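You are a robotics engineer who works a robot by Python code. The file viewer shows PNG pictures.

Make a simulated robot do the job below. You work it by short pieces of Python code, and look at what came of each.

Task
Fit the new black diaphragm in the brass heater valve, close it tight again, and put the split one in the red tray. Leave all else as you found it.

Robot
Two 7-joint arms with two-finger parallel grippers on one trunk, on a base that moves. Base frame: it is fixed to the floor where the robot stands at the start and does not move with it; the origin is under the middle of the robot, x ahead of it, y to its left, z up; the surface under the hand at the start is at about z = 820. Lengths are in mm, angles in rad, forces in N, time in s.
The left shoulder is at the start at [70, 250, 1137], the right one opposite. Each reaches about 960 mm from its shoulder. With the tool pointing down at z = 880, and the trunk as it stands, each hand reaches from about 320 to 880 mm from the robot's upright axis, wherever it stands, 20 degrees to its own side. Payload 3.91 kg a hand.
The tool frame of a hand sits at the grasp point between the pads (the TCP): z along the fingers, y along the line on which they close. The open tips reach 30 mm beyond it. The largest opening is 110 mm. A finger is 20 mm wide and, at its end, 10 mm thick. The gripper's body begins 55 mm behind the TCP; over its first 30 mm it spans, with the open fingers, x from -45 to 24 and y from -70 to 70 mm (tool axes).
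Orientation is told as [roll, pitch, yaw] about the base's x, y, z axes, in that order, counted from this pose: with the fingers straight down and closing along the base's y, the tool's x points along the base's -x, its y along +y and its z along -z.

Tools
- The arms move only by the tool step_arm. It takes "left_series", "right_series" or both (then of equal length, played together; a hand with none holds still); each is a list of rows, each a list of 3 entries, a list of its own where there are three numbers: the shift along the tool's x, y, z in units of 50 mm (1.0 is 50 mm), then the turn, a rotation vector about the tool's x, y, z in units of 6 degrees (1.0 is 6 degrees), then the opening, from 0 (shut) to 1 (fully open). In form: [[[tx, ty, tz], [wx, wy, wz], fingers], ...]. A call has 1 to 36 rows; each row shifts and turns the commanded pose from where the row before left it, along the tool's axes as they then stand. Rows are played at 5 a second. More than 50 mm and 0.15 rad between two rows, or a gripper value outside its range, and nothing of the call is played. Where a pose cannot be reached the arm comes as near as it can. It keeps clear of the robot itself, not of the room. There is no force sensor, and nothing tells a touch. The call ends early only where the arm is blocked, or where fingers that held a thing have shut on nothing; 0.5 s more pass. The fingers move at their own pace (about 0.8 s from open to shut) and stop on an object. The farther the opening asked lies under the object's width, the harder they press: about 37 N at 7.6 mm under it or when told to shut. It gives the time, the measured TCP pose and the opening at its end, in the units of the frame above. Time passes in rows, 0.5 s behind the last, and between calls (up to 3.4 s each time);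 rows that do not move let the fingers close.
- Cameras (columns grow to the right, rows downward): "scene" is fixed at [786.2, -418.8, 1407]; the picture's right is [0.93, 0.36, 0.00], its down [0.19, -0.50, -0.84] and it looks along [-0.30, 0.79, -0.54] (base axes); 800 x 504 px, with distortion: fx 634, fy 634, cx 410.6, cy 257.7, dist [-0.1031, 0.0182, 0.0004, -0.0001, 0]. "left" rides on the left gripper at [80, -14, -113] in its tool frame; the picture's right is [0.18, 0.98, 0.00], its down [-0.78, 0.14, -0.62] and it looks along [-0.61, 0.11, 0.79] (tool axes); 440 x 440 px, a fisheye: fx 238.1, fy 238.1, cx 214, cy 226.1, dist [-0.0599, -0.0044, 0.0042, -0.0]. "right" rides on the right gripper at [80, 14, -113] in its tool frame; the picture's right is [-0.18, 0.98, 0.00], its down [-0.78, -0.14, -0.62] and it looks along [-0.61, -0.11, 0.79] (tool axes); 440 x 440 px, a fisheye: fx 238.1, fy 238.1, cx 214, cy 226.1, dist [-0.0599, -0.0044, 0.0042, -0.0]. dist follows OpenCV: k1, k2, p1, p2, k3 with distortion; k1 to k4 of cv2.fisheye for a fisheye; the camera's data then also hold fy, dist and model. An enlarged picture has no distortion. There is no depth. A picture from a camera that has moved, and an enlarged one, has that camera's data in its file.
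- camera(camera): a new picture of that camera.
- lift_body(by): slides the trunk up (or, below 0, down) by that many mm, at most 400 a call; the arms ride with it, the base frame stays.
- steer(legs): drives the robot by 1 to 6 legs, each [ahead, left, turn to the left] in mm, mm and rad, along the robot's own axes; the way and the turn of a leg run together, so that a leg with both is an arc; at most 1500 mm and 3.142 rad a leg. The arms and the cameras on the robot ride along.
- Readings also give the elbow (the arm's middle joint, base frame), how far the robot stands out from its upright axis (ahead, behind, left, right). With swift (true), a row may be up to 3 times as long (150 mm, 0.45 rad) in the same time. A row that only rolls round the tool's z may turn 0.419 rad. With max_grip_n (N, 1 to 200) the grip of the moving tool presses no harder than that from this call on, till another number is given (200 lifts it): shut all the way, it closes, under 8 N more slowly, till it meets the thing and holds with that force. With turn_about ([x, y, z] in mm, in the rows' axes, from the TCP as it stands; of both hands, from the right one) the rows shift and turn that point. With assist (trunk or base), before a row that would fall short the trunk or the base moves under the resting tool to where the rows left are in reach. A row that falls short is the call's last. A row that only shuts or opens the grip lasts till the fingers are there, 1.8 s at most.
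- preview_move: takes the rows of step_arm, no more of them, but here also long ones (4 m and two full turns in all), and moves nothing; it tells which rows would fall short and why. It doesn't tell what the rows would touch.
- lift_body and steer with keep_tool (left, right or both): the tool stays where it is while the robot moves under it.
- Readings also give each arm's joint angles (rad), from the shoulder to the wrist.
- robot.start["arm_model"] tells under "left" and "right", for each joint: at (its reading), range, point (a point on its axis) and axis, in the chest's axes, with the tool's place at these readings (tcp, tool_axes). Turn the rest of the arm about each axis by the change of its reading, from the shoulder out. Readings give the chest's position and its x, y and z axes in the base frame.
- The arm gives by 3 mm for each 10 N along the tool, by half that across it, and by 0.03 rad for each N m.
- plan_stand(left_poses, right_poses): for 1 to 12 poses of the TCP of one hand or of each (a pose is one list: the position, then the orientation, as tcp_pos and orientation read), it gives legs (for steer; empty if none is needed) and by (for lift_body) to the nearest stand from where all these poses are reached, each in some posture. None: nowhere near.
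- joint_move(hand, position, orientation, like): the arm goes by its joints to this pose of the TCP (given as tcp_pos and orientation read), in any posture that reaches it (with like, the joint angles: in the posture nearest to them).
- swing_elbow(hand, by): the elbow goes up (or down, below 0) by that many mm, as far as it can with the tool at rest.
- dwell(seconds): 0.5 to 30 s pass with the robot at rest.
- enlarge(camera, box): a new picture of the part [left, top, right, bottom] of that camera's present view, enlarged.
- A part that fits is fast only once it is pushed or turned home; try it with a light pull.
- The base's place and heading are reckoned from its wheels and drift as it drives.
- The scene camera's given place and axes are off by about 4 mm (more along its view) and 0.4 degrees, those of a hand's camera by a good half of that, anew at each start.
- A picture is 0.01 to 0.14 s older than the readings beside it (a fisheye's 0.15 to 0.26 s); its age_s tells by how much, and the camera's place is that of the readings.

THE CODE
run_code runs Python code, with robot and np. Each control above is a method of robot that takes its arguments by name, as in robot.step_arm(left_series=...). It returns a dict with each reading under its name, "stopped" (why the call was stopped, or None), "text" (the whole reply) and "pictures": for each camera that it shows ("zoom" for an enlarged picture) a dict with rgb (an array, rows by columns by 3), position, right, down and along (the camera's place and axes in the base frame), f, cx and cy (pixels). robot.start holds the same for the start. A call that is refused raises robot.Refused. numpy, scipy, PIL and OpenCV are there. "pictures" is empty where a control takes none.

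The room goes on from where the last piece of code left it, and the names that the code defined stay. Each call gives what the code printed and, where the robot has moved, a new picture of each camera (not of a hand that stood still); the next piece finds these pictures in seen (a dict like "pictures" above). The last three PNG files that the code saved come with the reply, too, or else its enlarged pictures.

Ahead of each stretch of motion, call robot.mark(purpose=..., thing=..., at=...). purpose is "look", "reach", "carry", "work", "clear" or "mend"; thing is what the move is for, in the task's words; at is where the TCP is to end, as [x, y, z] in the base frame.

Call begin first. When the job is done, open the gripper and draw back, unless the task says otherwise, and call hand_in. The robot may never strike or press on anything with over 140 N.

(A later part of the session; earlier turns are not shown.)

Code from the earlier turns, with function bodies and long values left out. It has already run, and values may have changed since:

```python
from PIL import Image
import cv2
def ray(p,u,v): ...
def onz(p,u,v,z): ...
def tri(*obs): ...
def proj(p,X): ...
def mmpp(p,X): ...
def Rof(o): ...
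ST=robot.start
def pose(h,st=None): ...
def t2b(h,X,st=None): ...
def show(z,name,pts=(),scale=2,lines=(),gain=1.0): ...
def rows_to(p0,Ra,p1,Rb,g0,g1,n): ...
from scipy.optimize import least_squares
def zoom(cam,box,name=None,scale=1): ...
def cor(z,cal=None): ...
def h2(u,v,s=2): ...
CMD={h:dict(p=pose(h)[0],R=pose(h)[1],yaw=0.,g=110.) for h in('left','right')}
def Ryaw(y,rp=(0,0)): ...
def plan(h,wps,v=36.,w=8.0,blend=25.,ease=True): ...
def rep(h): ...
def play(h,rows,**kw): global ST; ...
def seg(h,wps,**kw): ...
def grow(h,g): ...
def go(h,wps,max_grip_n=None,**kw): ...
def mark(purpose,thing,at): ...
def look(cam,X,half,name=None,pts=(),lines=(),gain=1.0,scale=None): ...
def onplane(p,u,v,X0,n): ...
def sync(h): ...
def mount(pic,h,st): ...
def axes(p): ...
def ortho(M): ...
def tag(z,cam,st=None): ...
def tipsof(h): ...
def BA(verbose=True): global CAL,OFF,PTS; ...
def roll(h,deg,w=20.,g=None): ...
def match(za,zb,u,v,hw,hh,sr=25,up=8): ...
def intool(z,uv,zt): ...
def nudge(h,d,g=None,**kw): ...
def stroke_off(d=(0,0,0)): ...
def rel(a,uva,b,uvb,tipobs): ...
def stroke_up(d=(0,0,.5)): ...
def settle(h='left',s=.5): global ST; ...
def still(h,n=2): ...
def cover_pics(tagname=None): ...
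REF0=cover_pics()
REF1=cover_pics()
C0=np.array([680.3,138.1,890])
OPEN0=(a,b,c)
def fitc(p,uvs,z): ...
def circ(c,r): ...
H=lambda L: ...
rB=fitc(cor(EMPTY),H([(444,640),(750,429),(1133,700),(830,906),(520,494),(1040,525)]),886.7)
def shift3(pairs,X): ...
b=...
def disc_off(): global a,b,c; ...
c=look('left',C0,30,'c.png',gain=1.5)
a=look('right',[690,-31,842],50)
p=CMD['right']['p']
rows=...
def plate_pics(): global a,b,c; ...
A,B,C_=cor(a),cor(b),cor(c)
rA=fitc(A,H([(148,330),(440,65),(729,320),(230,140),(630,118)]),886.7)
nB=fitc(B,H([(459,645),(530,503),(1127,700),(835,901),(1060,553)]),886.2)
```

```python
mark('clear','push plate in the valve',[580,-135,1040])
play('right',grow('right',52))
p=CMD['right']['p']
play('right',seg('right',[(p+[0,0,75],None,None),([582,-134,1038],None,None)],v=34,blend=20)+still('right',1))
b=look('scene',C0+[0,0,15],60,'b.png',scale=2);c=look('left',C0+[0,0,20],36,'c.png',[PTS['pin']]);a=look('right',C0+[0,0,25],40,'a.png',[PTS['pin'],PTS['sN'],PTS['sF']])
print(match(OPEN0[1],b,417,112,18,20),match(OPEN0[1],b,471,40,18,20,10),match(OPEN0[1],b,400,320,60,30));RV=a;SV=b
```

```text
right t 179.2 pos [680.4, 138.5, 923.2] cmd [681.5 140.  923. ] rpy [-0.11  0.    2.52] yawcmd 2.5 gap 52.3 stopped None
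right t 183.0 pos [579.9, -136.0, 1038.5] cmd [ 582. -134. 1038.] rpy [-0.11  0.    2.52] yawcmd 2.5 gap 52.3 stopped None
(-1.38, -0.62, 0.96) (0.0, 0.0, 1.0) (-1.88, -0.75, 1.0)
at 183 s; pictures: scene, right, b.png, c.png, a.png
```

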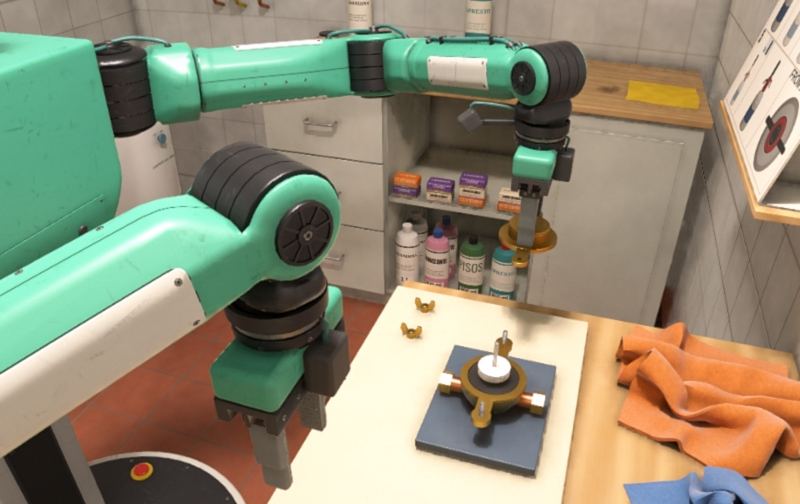

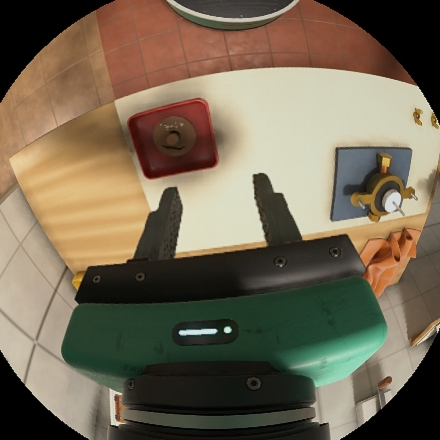

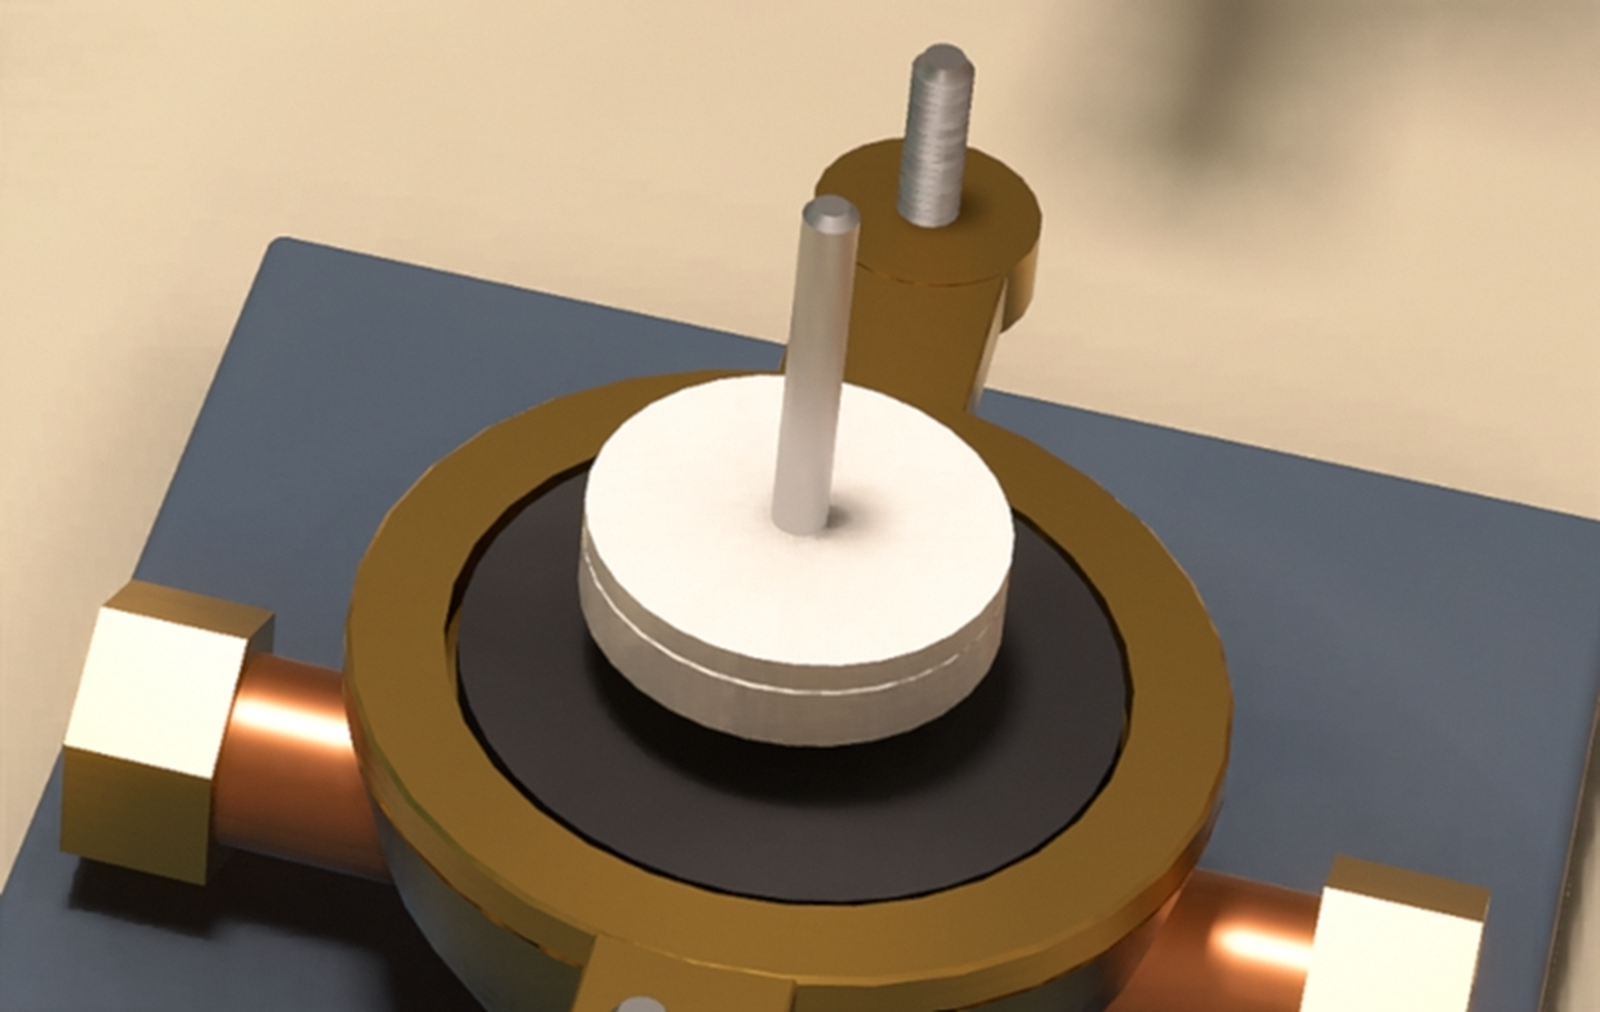

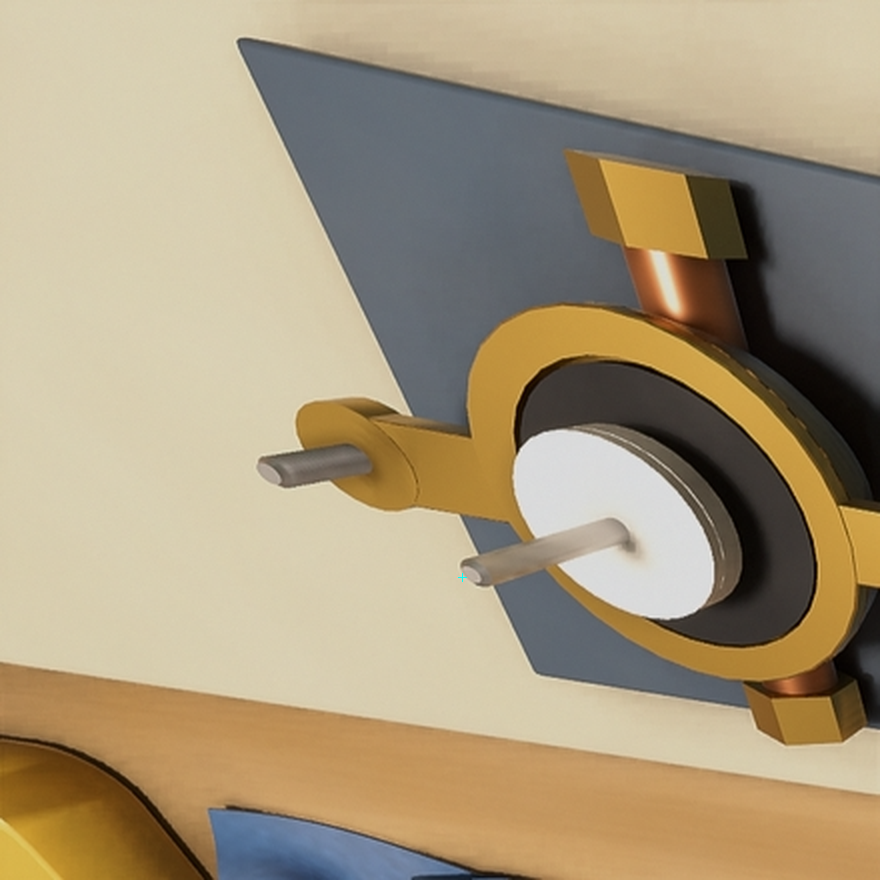

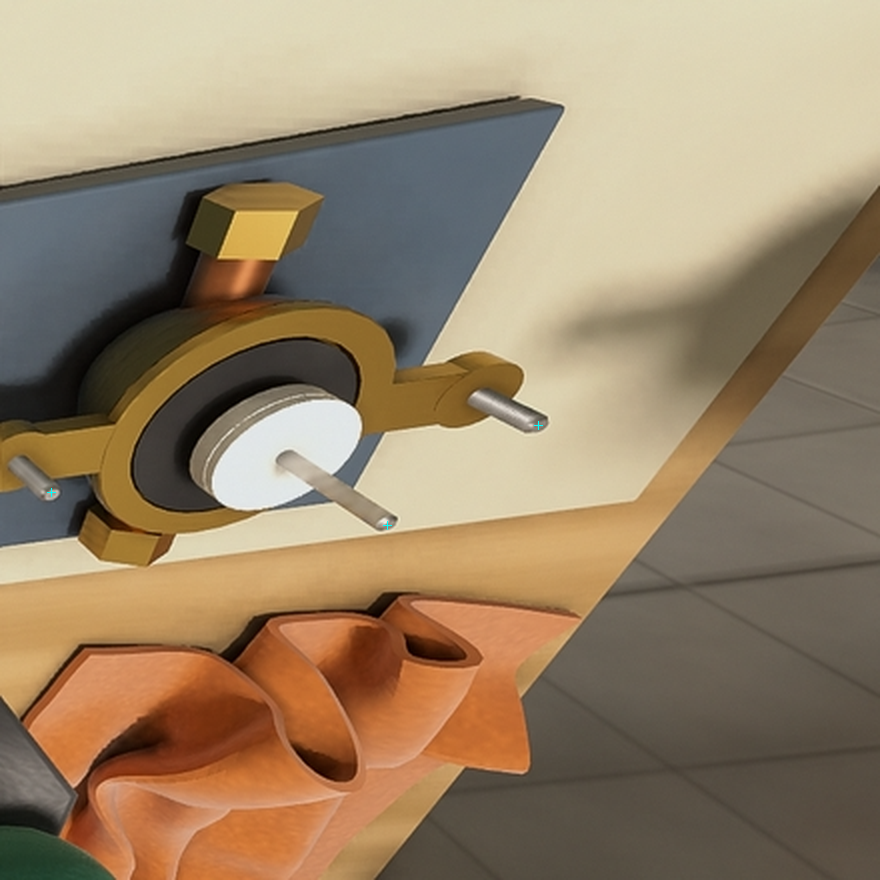

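```python
mark('carry','cover back onto the valve',[680.8,137.8,925.5])
q=REF0['cmd']
rows=seg('left',[(q+[0,0,85],None,None),(q+[0,0,52],None,None)],v=28,blend=14)+nudge('left',[0,0,-11],v=7)
play('left',rows+still('left',2),max_grip_n=200)
def cpics(L):
    n=look('left',PTS['sN'],36,None);f=look('left',PTS['sF'],36,None);s=look('scene',[683,72,911],48,'b.png');r=look('right',C0+[0,0,25],40,'c.png')
    im=Image.new('RGB',(1760,880))
    for i,z in enumerate((n,f)): im.paste(Image.fromarray(z['rgb']).resize((880,880),Image.LANCZOS),(880*i,0))
    im.save('a.png');print(n['tp']);return dict(n=n,f=f,s=s,r=r,m=zoom('left',[170,150,260,240]))
K=cpics(41);print(match(REF1['m'],K['m'],223,300,80,60,8,4))
```

```text
left t 187.0 pos [680.7, 136.4, 967.3] cmd [681.5 136.6 966.3] rpy [-0.06  0.    2.69] yawcmd 2.5 gap 55.9 stopped None
[681.07363434 136.87334602 965.89657685]
(0.0, -0.0, 0.95)
at 187 s; pictures: scene, left, b.png, c.png, a.png
```

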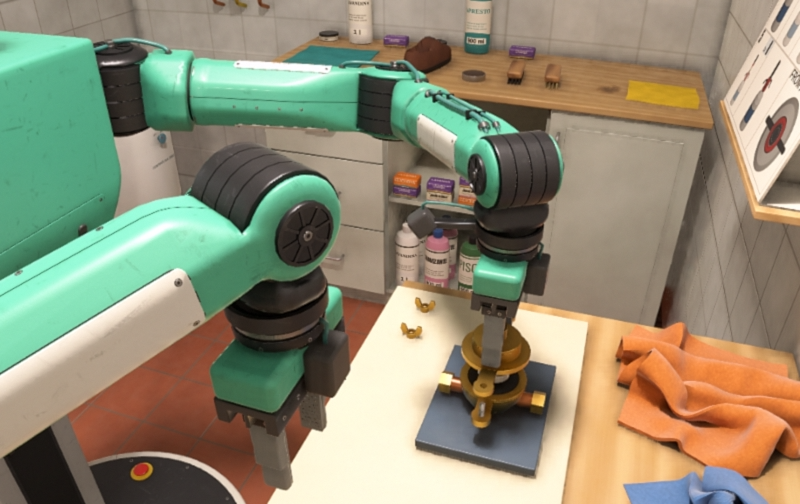

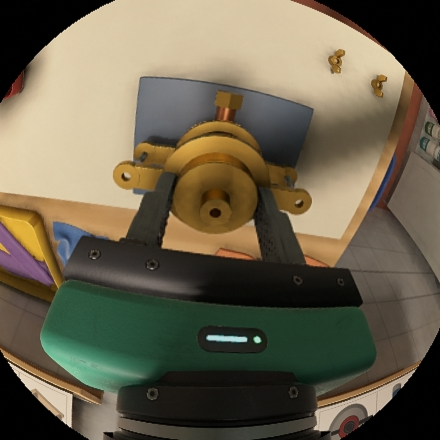

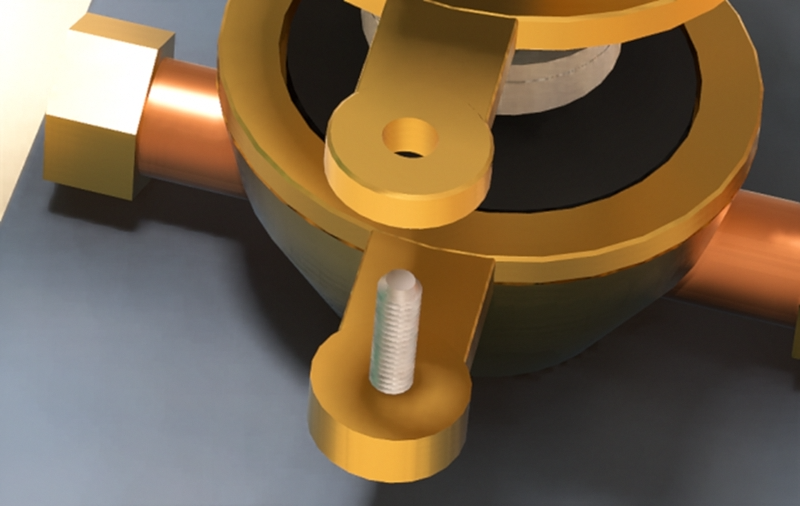

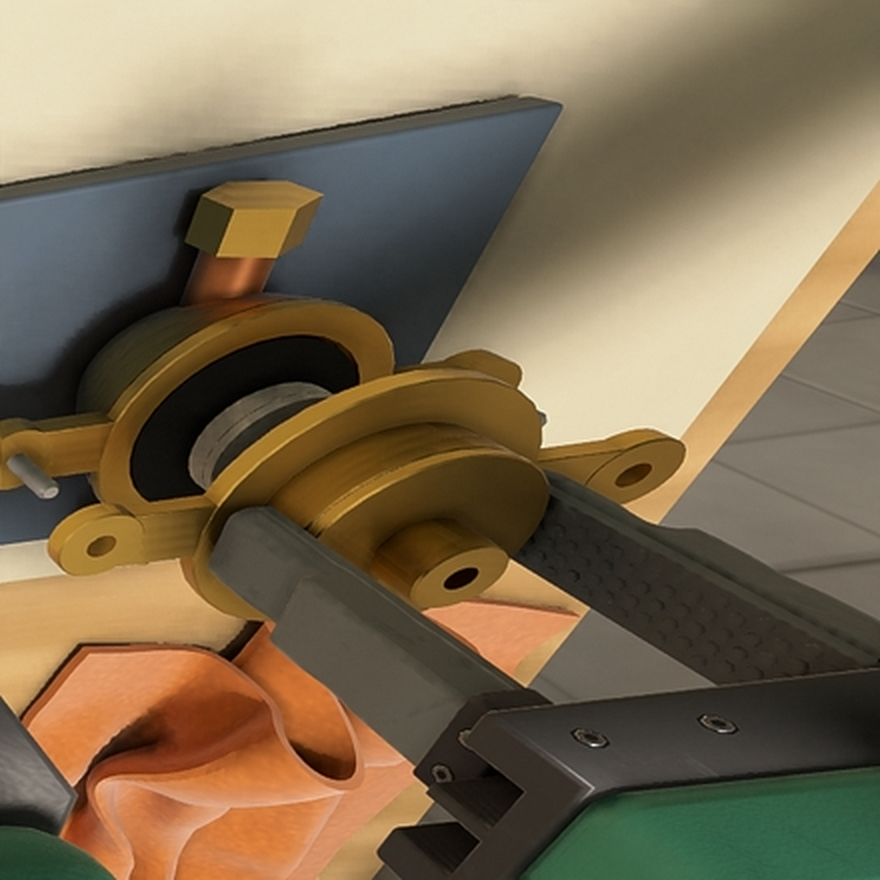

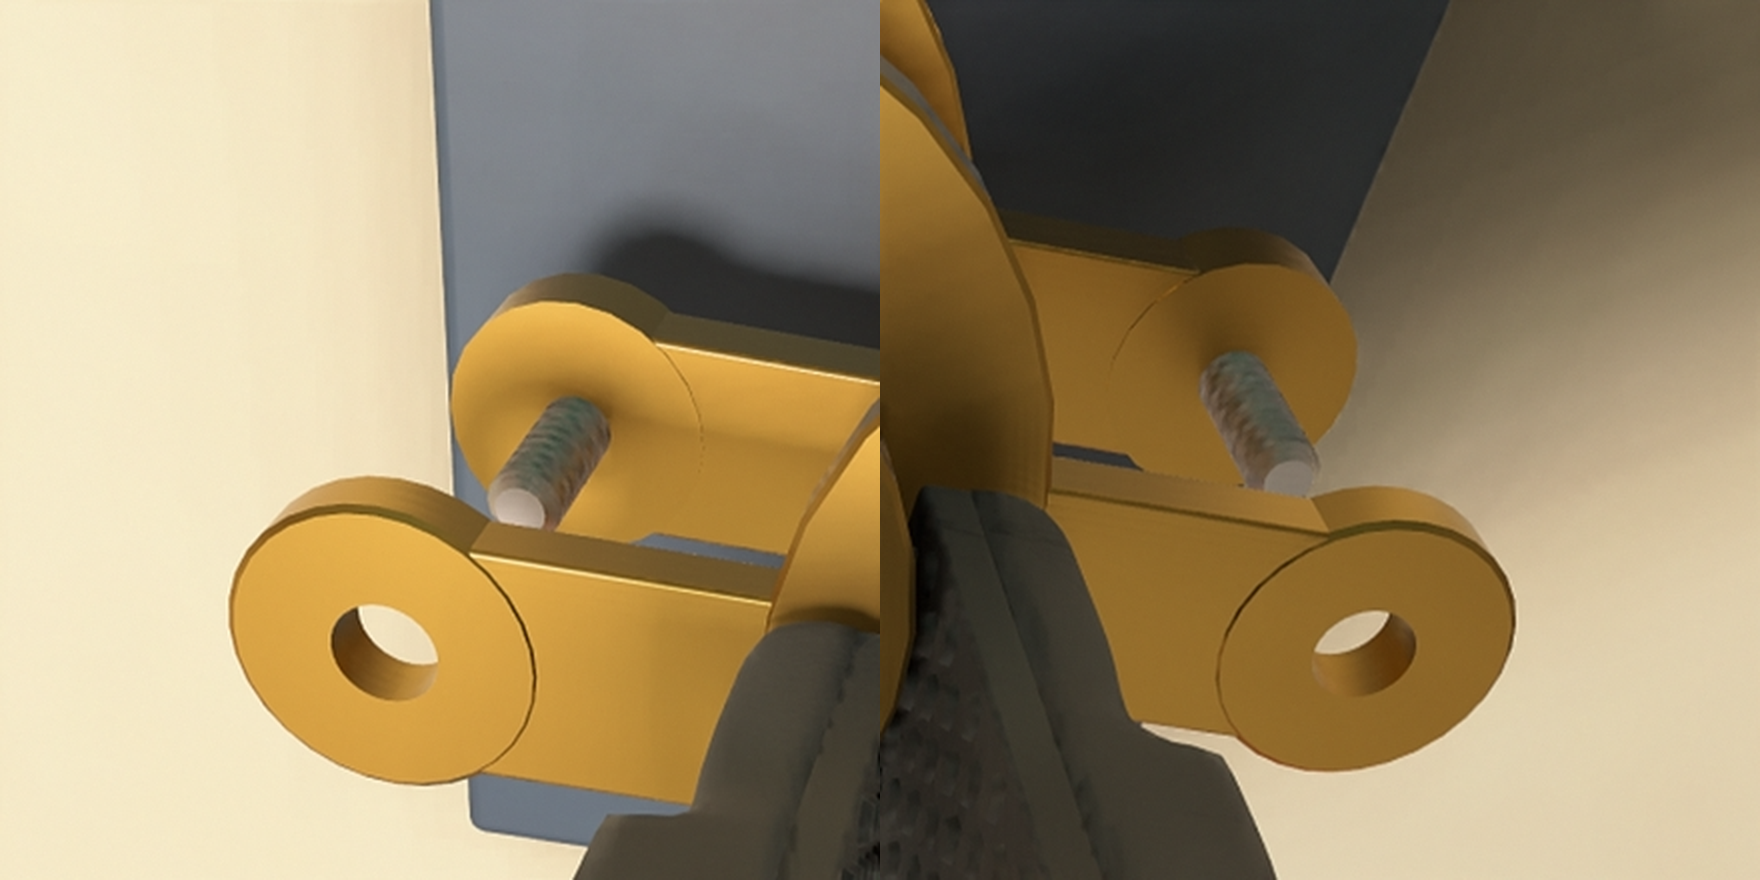

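```python
def offs(items,Ls):
    for L in Ls: print(L,*[f"{nm} {(onz(cor(z),*uh,zh+L)-onz(cor(z),*us,zs))[:2].round(2)}" for nm,z,uh,zh,us,zs in items])
offs([('Ln',K['n'],h2(385,652),892.7,h2(520,509),905.6),('Lf',K['f'],h2(484,653),892.7,h2(410,479),905.6),('S',K['s'],(410,137),892.7,(400,279.5),905.6),('R',K['r'],h2(101,547),892.7,h2(52,492),905.6),('Rb',K['r'],h2(461,578),923,h2(390,523),940)],[39,40,41,42])
```

```text
39 Ln [ 0.78 -2.76] Lf [ 0.78 -1.39] S [-0.41 -0.  ] R [ 1.75 -0.88] Rb [ 1.69 -0.27]
40 Ln [ 0.21 -2.45] Lf [ 0.26 -1.97] S [-0.2  -1.03] R [ 0.91 -1.76] Rb [ 0.74 -1.63]
41 Ln [-0.35 -2.14] Lf [-0.26 -2.55] S [ 0.01 -2.06] R [ 0.06 -2.64] Rb [-0.22 -2.99]
42 Ln [-0.91 -1.82] Lf [-0.79 -3.13] S [ 0.21 -3.1 ] R [-0.78 -3.52] Rb [-1.17 -4.35]
at 187 s; pictures: none, as the robot has not moved
```

```python
def track(za,zb,u,v,hw,hh,X,d,sr=16):
    """where the patch at (u,v) of za, a point X expected to shift by d, is in zb; returned in za's pixels"""
    Z=cor(za);e_=proj(Z,X+d)-proj(Z,X);k=zb['f']/za['f'];s=((X-Z['position'])@Z['along'])/((X+d-Z['position'])@Z['along']);up=3
    ub,vb=(u+e_[0]-za['cx'])*k+zb['cx'],(v+e_[1]-za['cy'])*k+zb['cy']
    def patch(z,u_,v_,w_,h_,sc):
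        xs,ys=np.meshgrid(u_+np.arange(-w_*up,w_*up+1)/up*sc,v_+np.arange(-h_*up,h_*up+1)/up*sc)
        return cv2.remap(z['rgb'],xs.astype('f4'),ys.astype('f4'),cv2.INTER_CUBIC)
    _,mx,_,loc=cv2.minMaxLoc(cv2.matchTemplate(patch(zb,ub,vb,hw+sr,hh+sr,k*s),patch(za,u,v,hw,hh,1),cv2.TM_CCOEFF_NORMED))
    return e_+(np.array(loc)/up-sr)*s,mx
def solve(items,d0):
    obs=[]
    for za,zb,(u,v,hw,hh),zz,sg in items:
        X=onz(cor(za),u,v,zz);m,q=track(za,zb,u,v,hw,hh,X,sg*d0,24);obs.append((cor(za),X,sg,m,q))
    f=lambda d:np.concatenate([(proj(Z,X+sg*d)-proj(Z,X)-m)*mmpp(Z,X) for Z,X,sg,m,q in obs])
    s=least_squares(f,d0+1e-3);print('q',[round(o[4],2) for o in obs],'res',s.fun.round(2));return s.x
K0=K;K0cmd=CMD['left']['p'].copy()
def cover_off():
    global K
    K=cpics(0)
    d=solve([(K0['n'],K['n'],(280,170,55,35),885,-1),(K0['f'],K['f'],(185,148,55,35),885,-1),(K0['s'],K['s'],(410,150,60,50),933.6,1)],CMD['left']['p']-K0cmd)
    off=d+[-.15,-2.3,40.9];print('off',off.round(2));return off
play('left',nudge('left',[0,1.8,-3.5],v=5)+still('left',1));off=cover_off()
```

```text
left t 187.9 pos [680.0, 139.4, 963.6] cmd [681.5 138.4 962.8] rpy [-0.17  0.    2.64] yawcmd 2.5 gap 55.9 stopped None
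[680.38756883 139.077749   962.34116498]
q [0.97, 0.99, 1.0] res [-0.05  0.12  0.23  0.19  0.27 -0.24]
off [-0.4  -0.01 37.8 ]
at 188 s; pictures: scene, left, b.png, c.png, a.png
```

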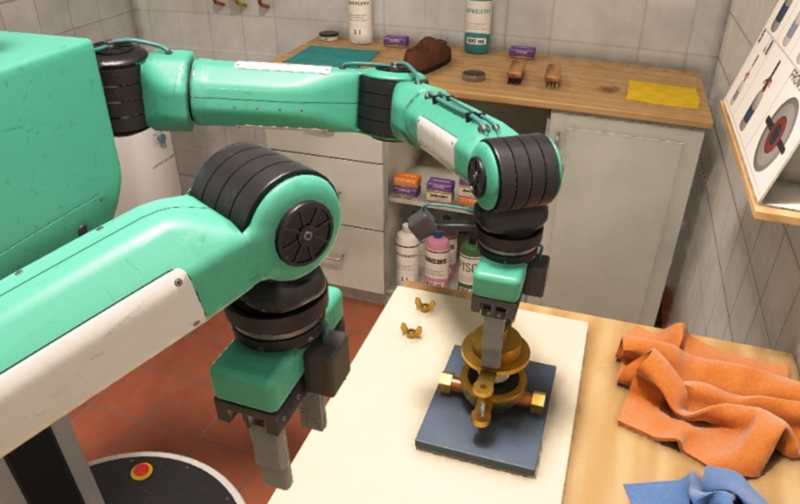

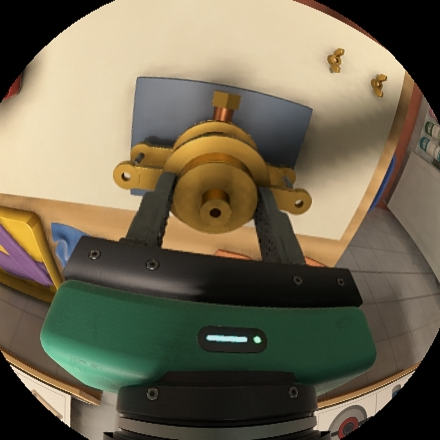

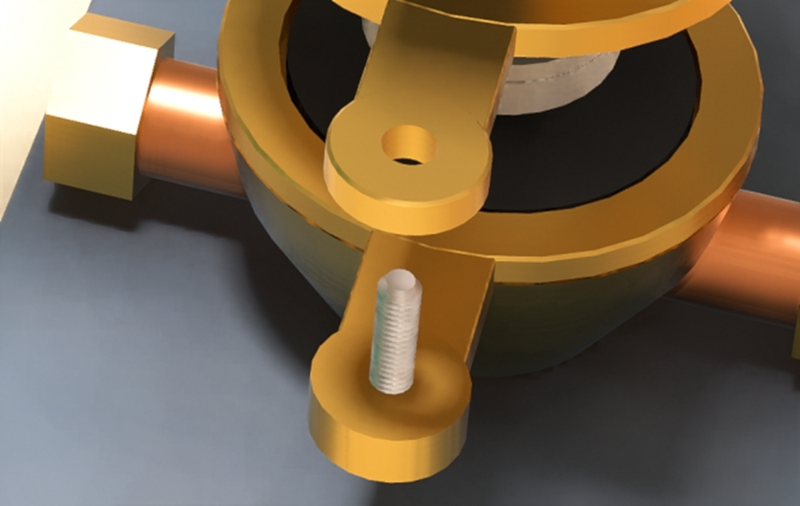

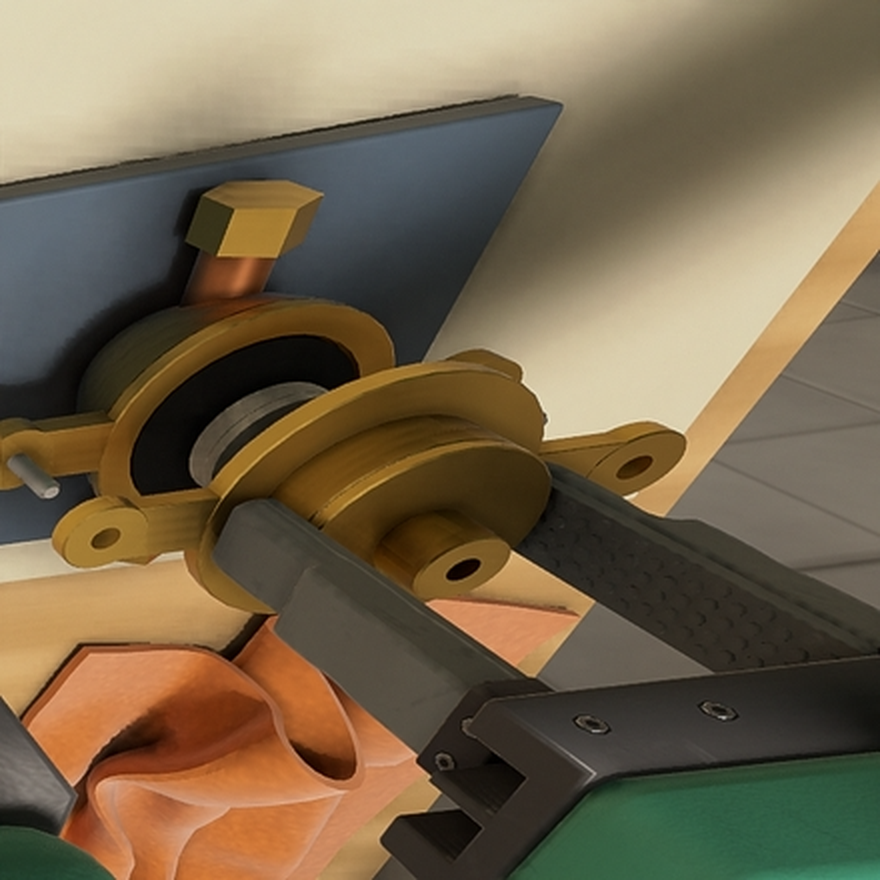

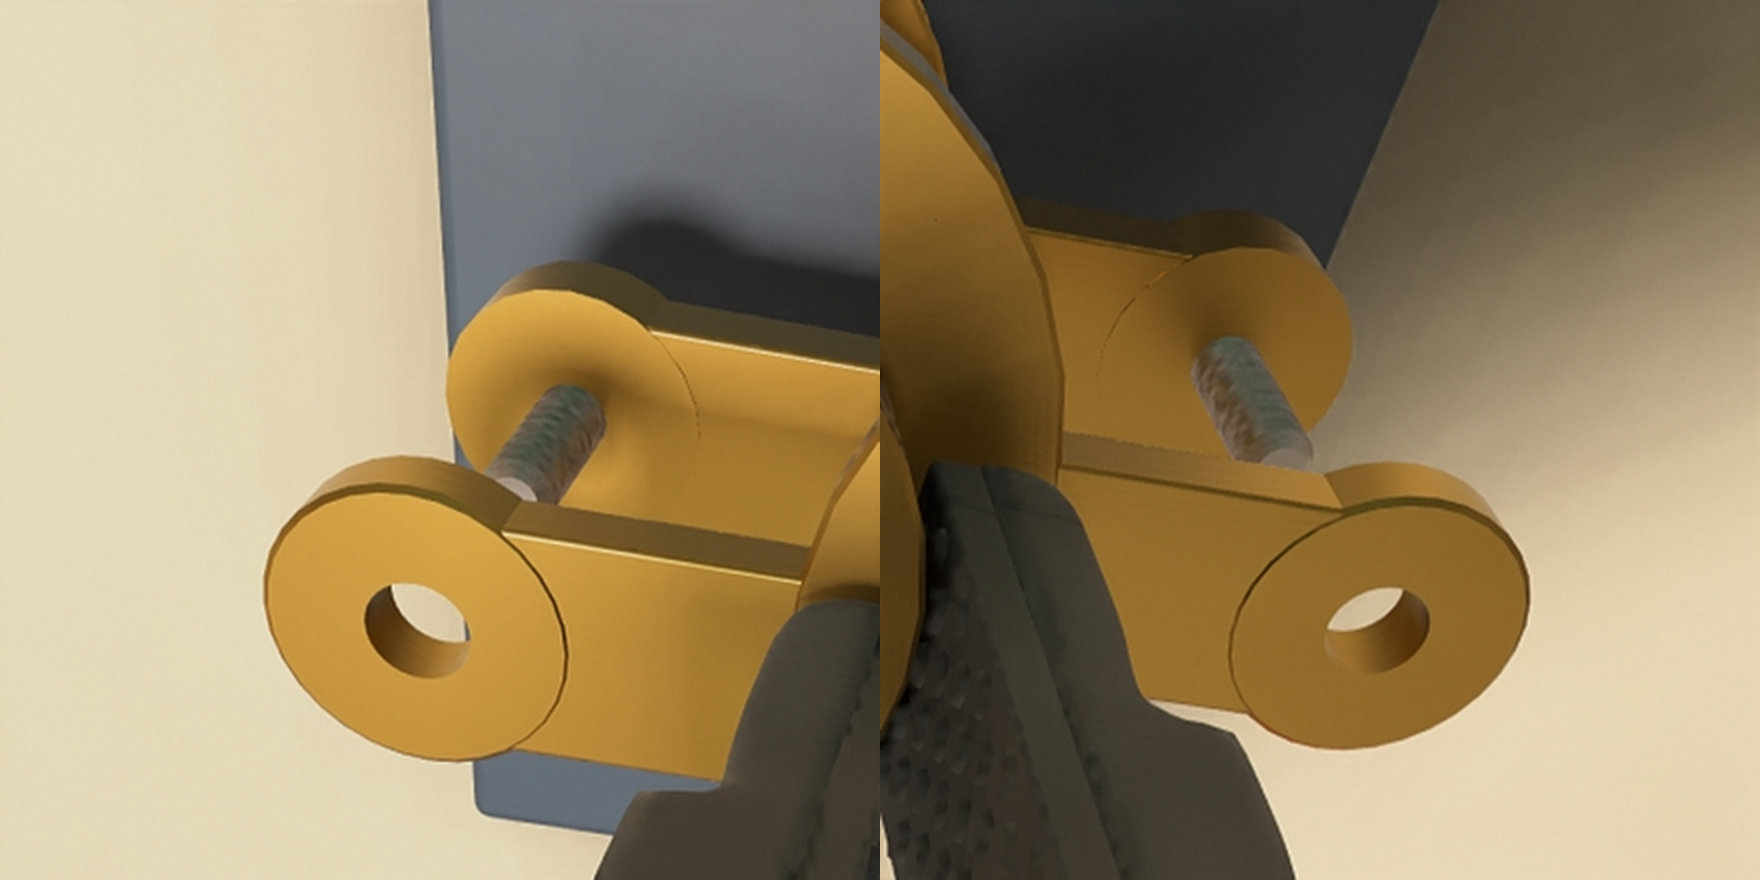

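```python
play('left',nudge('left',[0,0,-16],v=5)+still('left',1));off=cover_off()
show(K['m'],'c.png',gain=1.5)
```

```text
left t 189.4 pos [681.5, 139.2, 946.6] cmd [681.5 138.4 946.8] rpy [-0.11  0.06  2.69] yawcmd 2.5 gap 55.9 stopped None
[680.79402878 139.59733727 946.54879525]
q [0.83, 0.87, 0.68] res [-0.33 -0.    0.73  0.25  0.05 -0.61]
off [ 0.71 -0.04 22.37]
at 189 s; pictures: scene, left, b.png, a.png, c.png
```

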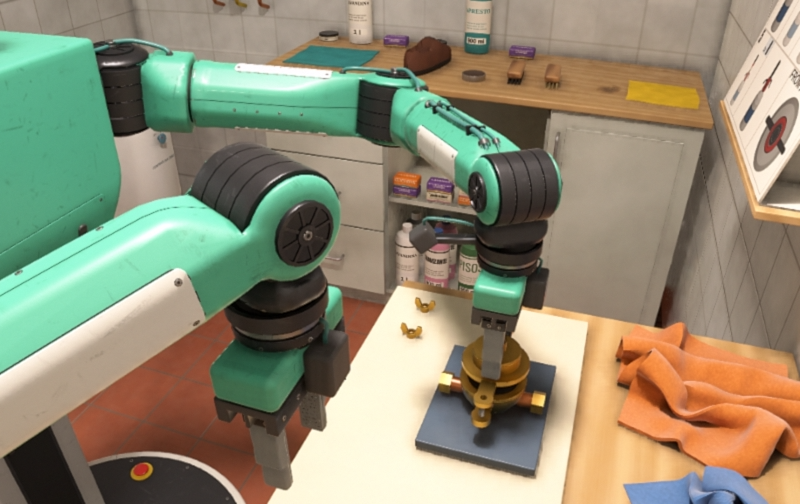

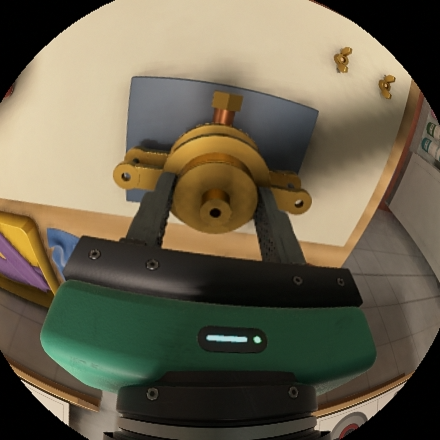

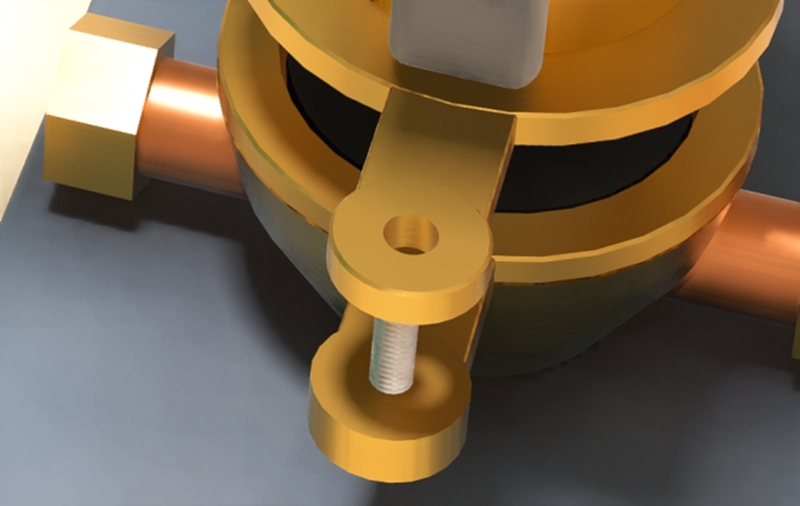

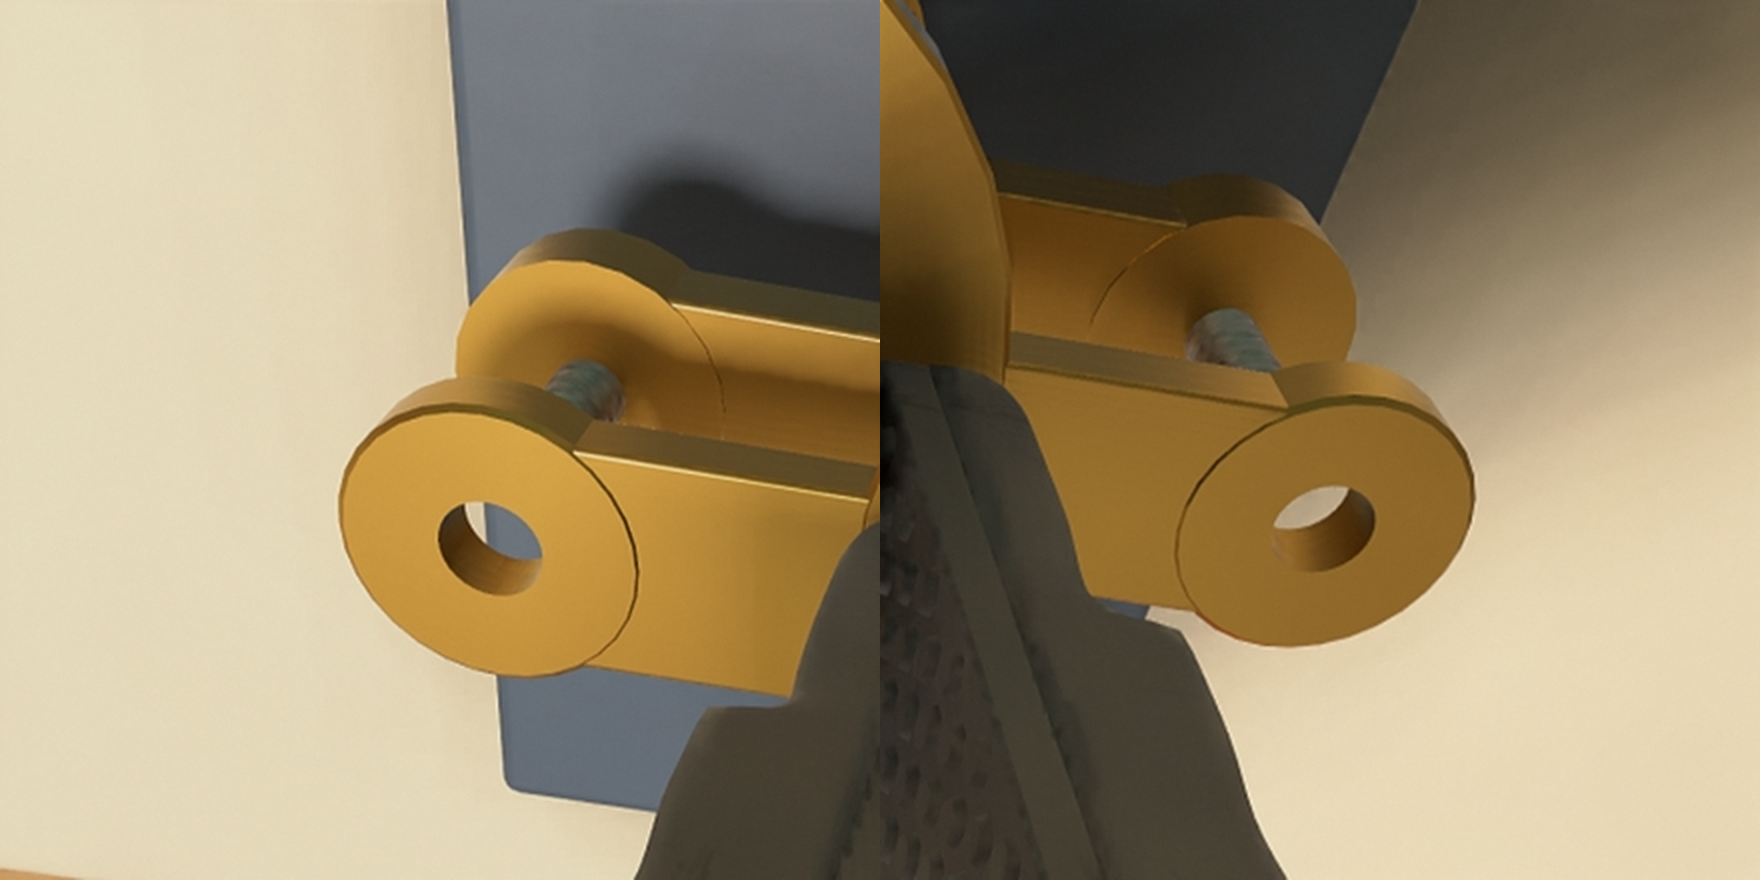

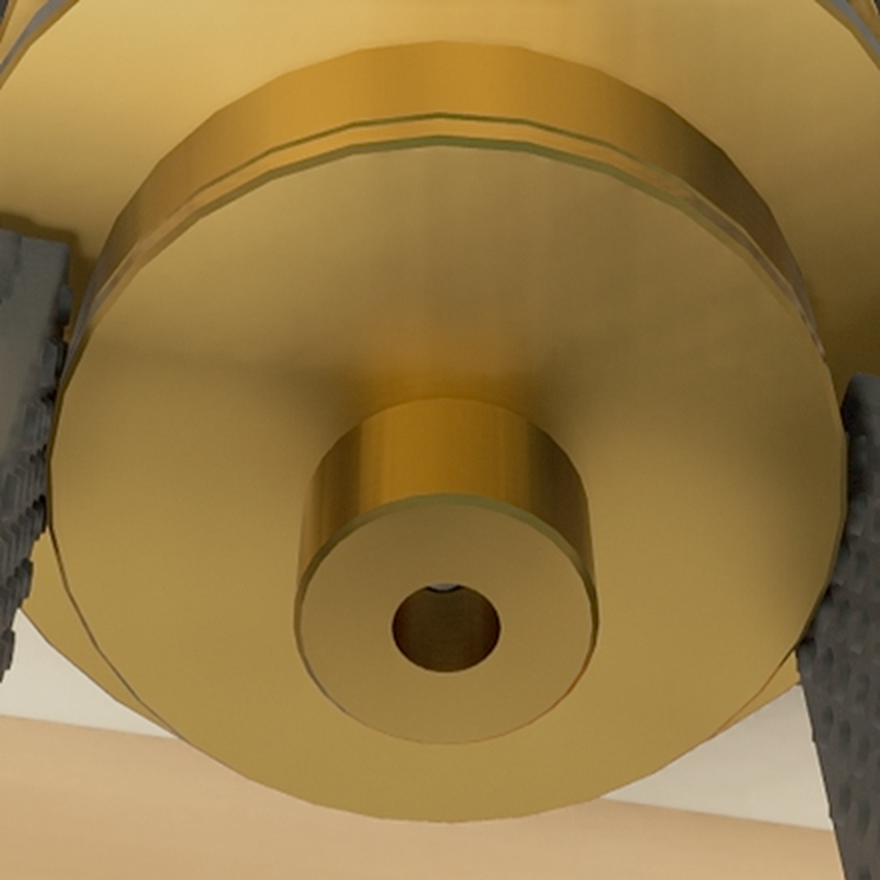

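```python
play('left',nudge('left',[-1,0,-2],v=5)+nudge('left',[0,0,-9],v=5));K=cpics(0)
print(match(REF1['m'],K['m'],223,230,80,40,8,4))
assert K['n']['tp'][2]<938.5
play('left',nudge('left',[0,0,-12],v=5)+still('left',1));K=cpics(0)
show(K['m'],'c.png',gain=1.5)
```

```text
left t 190.8 pos [679.2, 138.7, 936.5] cmd [680.5 138.4 935.8] rpy [-0.29 -0.11  2.58] yawcmd 2.5 gap 55.9 stopped None
[679.2608049  139.21858497 936.24510942]
(0.0, -0.0, 0.99)
left t 192.1 pos [679.9, 139.6, 924.5] cmd [680.5 138.4 923.8] rpy [-0.11 -0.23  2.64] yawcmd 2.5 gap 55.9 stopped None
[679.70539504 139.5278923  924.75138695]
at 192 s; pictures: scene, left, b.png, a.png, c.png
```

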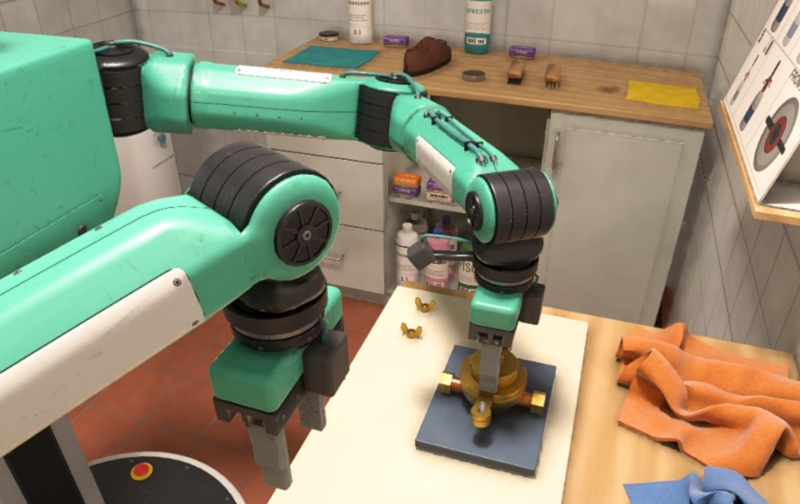

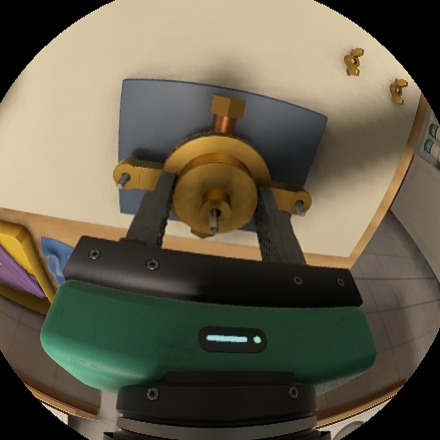

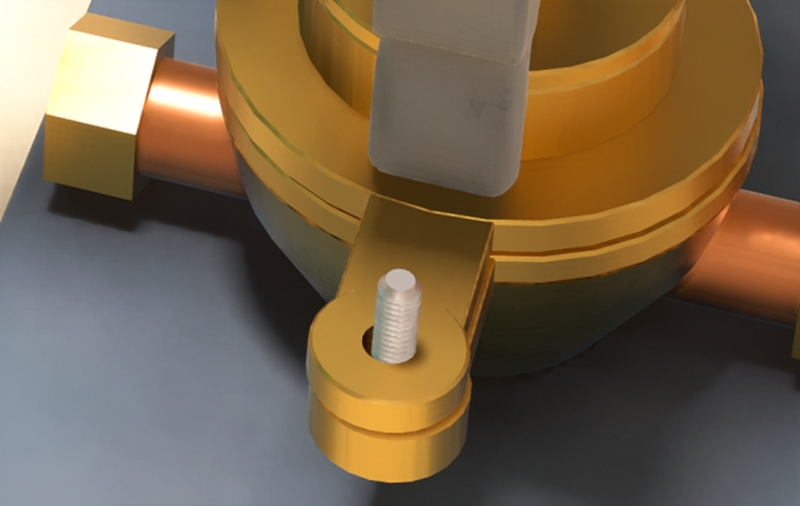

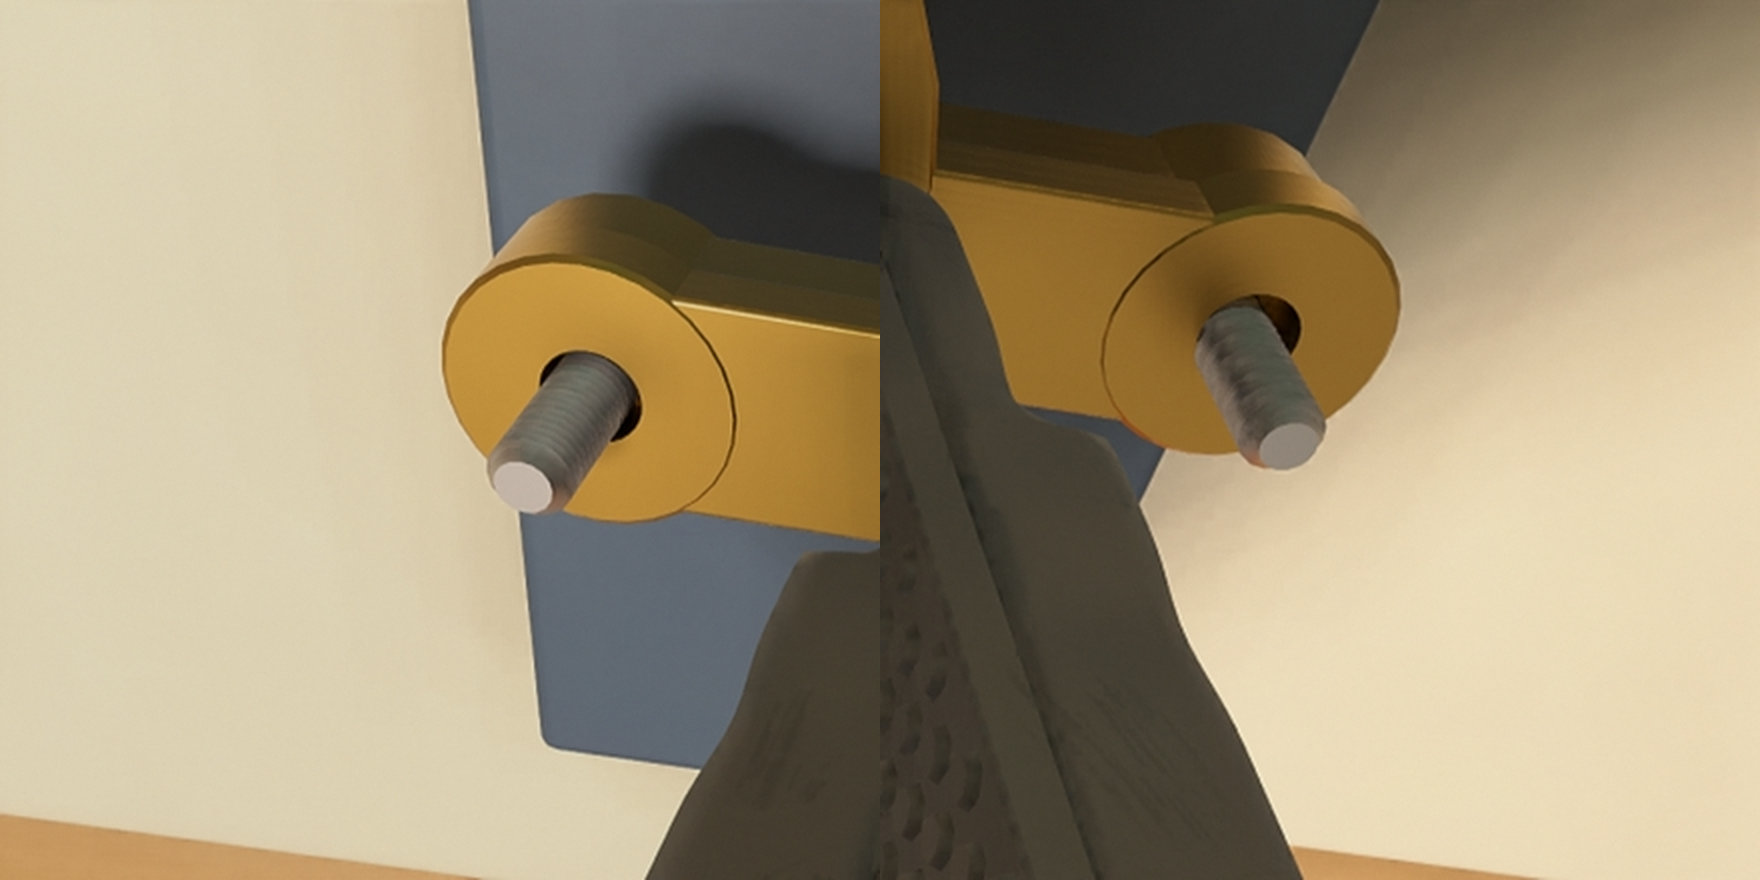

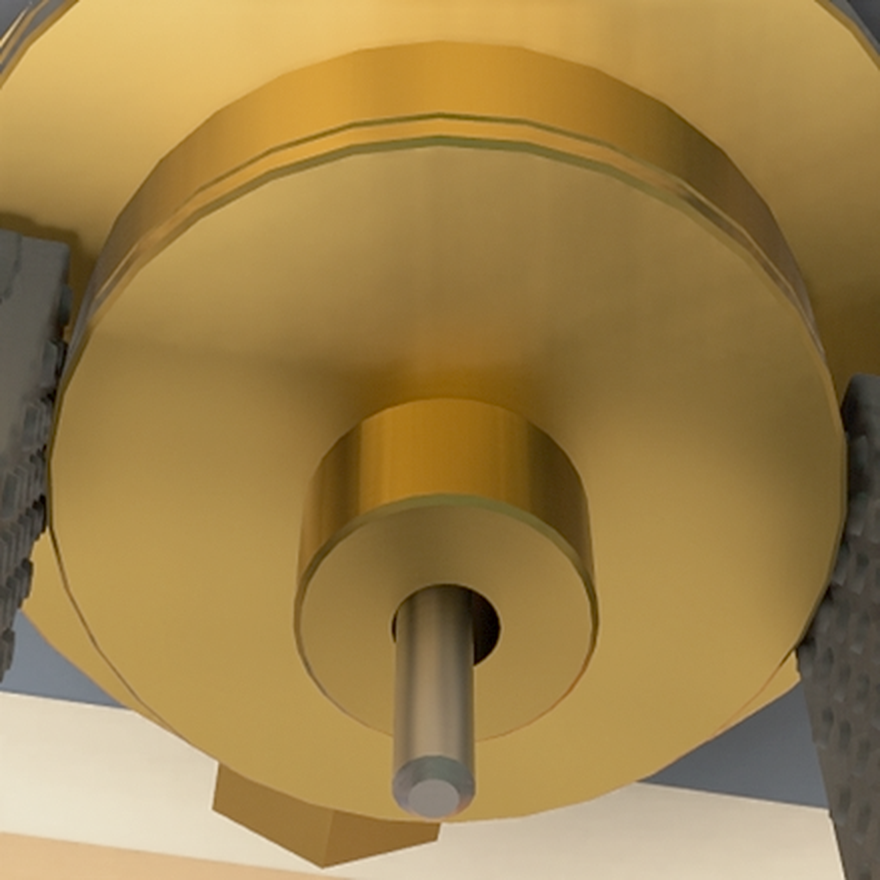

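```python
play('left',nudge('left',[.7,-.8,-.5]))
mark('clear','cover on the valve',[680,138,985])
play('left',grow('left',70))
mark('reach','far wing nut on its peg',[535.9,300.1,876])
p=CMD['left']['p']
play('left',seg('left',[(p+[0,0,68],None,70),([537.2,299.5,965],None,26),([537.2,299.5,892],None,24)],v=32,blend=18)+still('left',2))
a=look('left',PTS['pF'],36,'a.png',[PTS['pF']+[0,0,2]]);print(a['tp'])
b=look('scene',PTS['pF']+[0,0,20],48,'b.png',tipsof('left')+[PTS['pF']+[0,0,2]])
c=zoom('scene',[420,305,570,455],'c.png')
```

```text
left t 192.5 pos [679.9, 139.6, 924.5] cmd [681.2 137.6 923.3] rpy [-0.11 -0.23  2.64] yawcmd 2.5 gap 55.9 stopped None
left t 193.1 pos [679.3, 137.5, 923.1] cmd [681.2 137.6 923.3] rpy [0.   0.   2.69] yawcmd 2.5 gap 69.7 stopped None
left t 196.4 pos [536.0, 302.0, 890.4] cmd [537.2 299.5 892. ] rpy [0.06 0.11 2.64] yawcmd 2.5 gap 25.8 stopped None
[536.56275581 301.76097756 890.63302893]
at 196 s; pictures: scene, left, a.png, b.png, c.png
```

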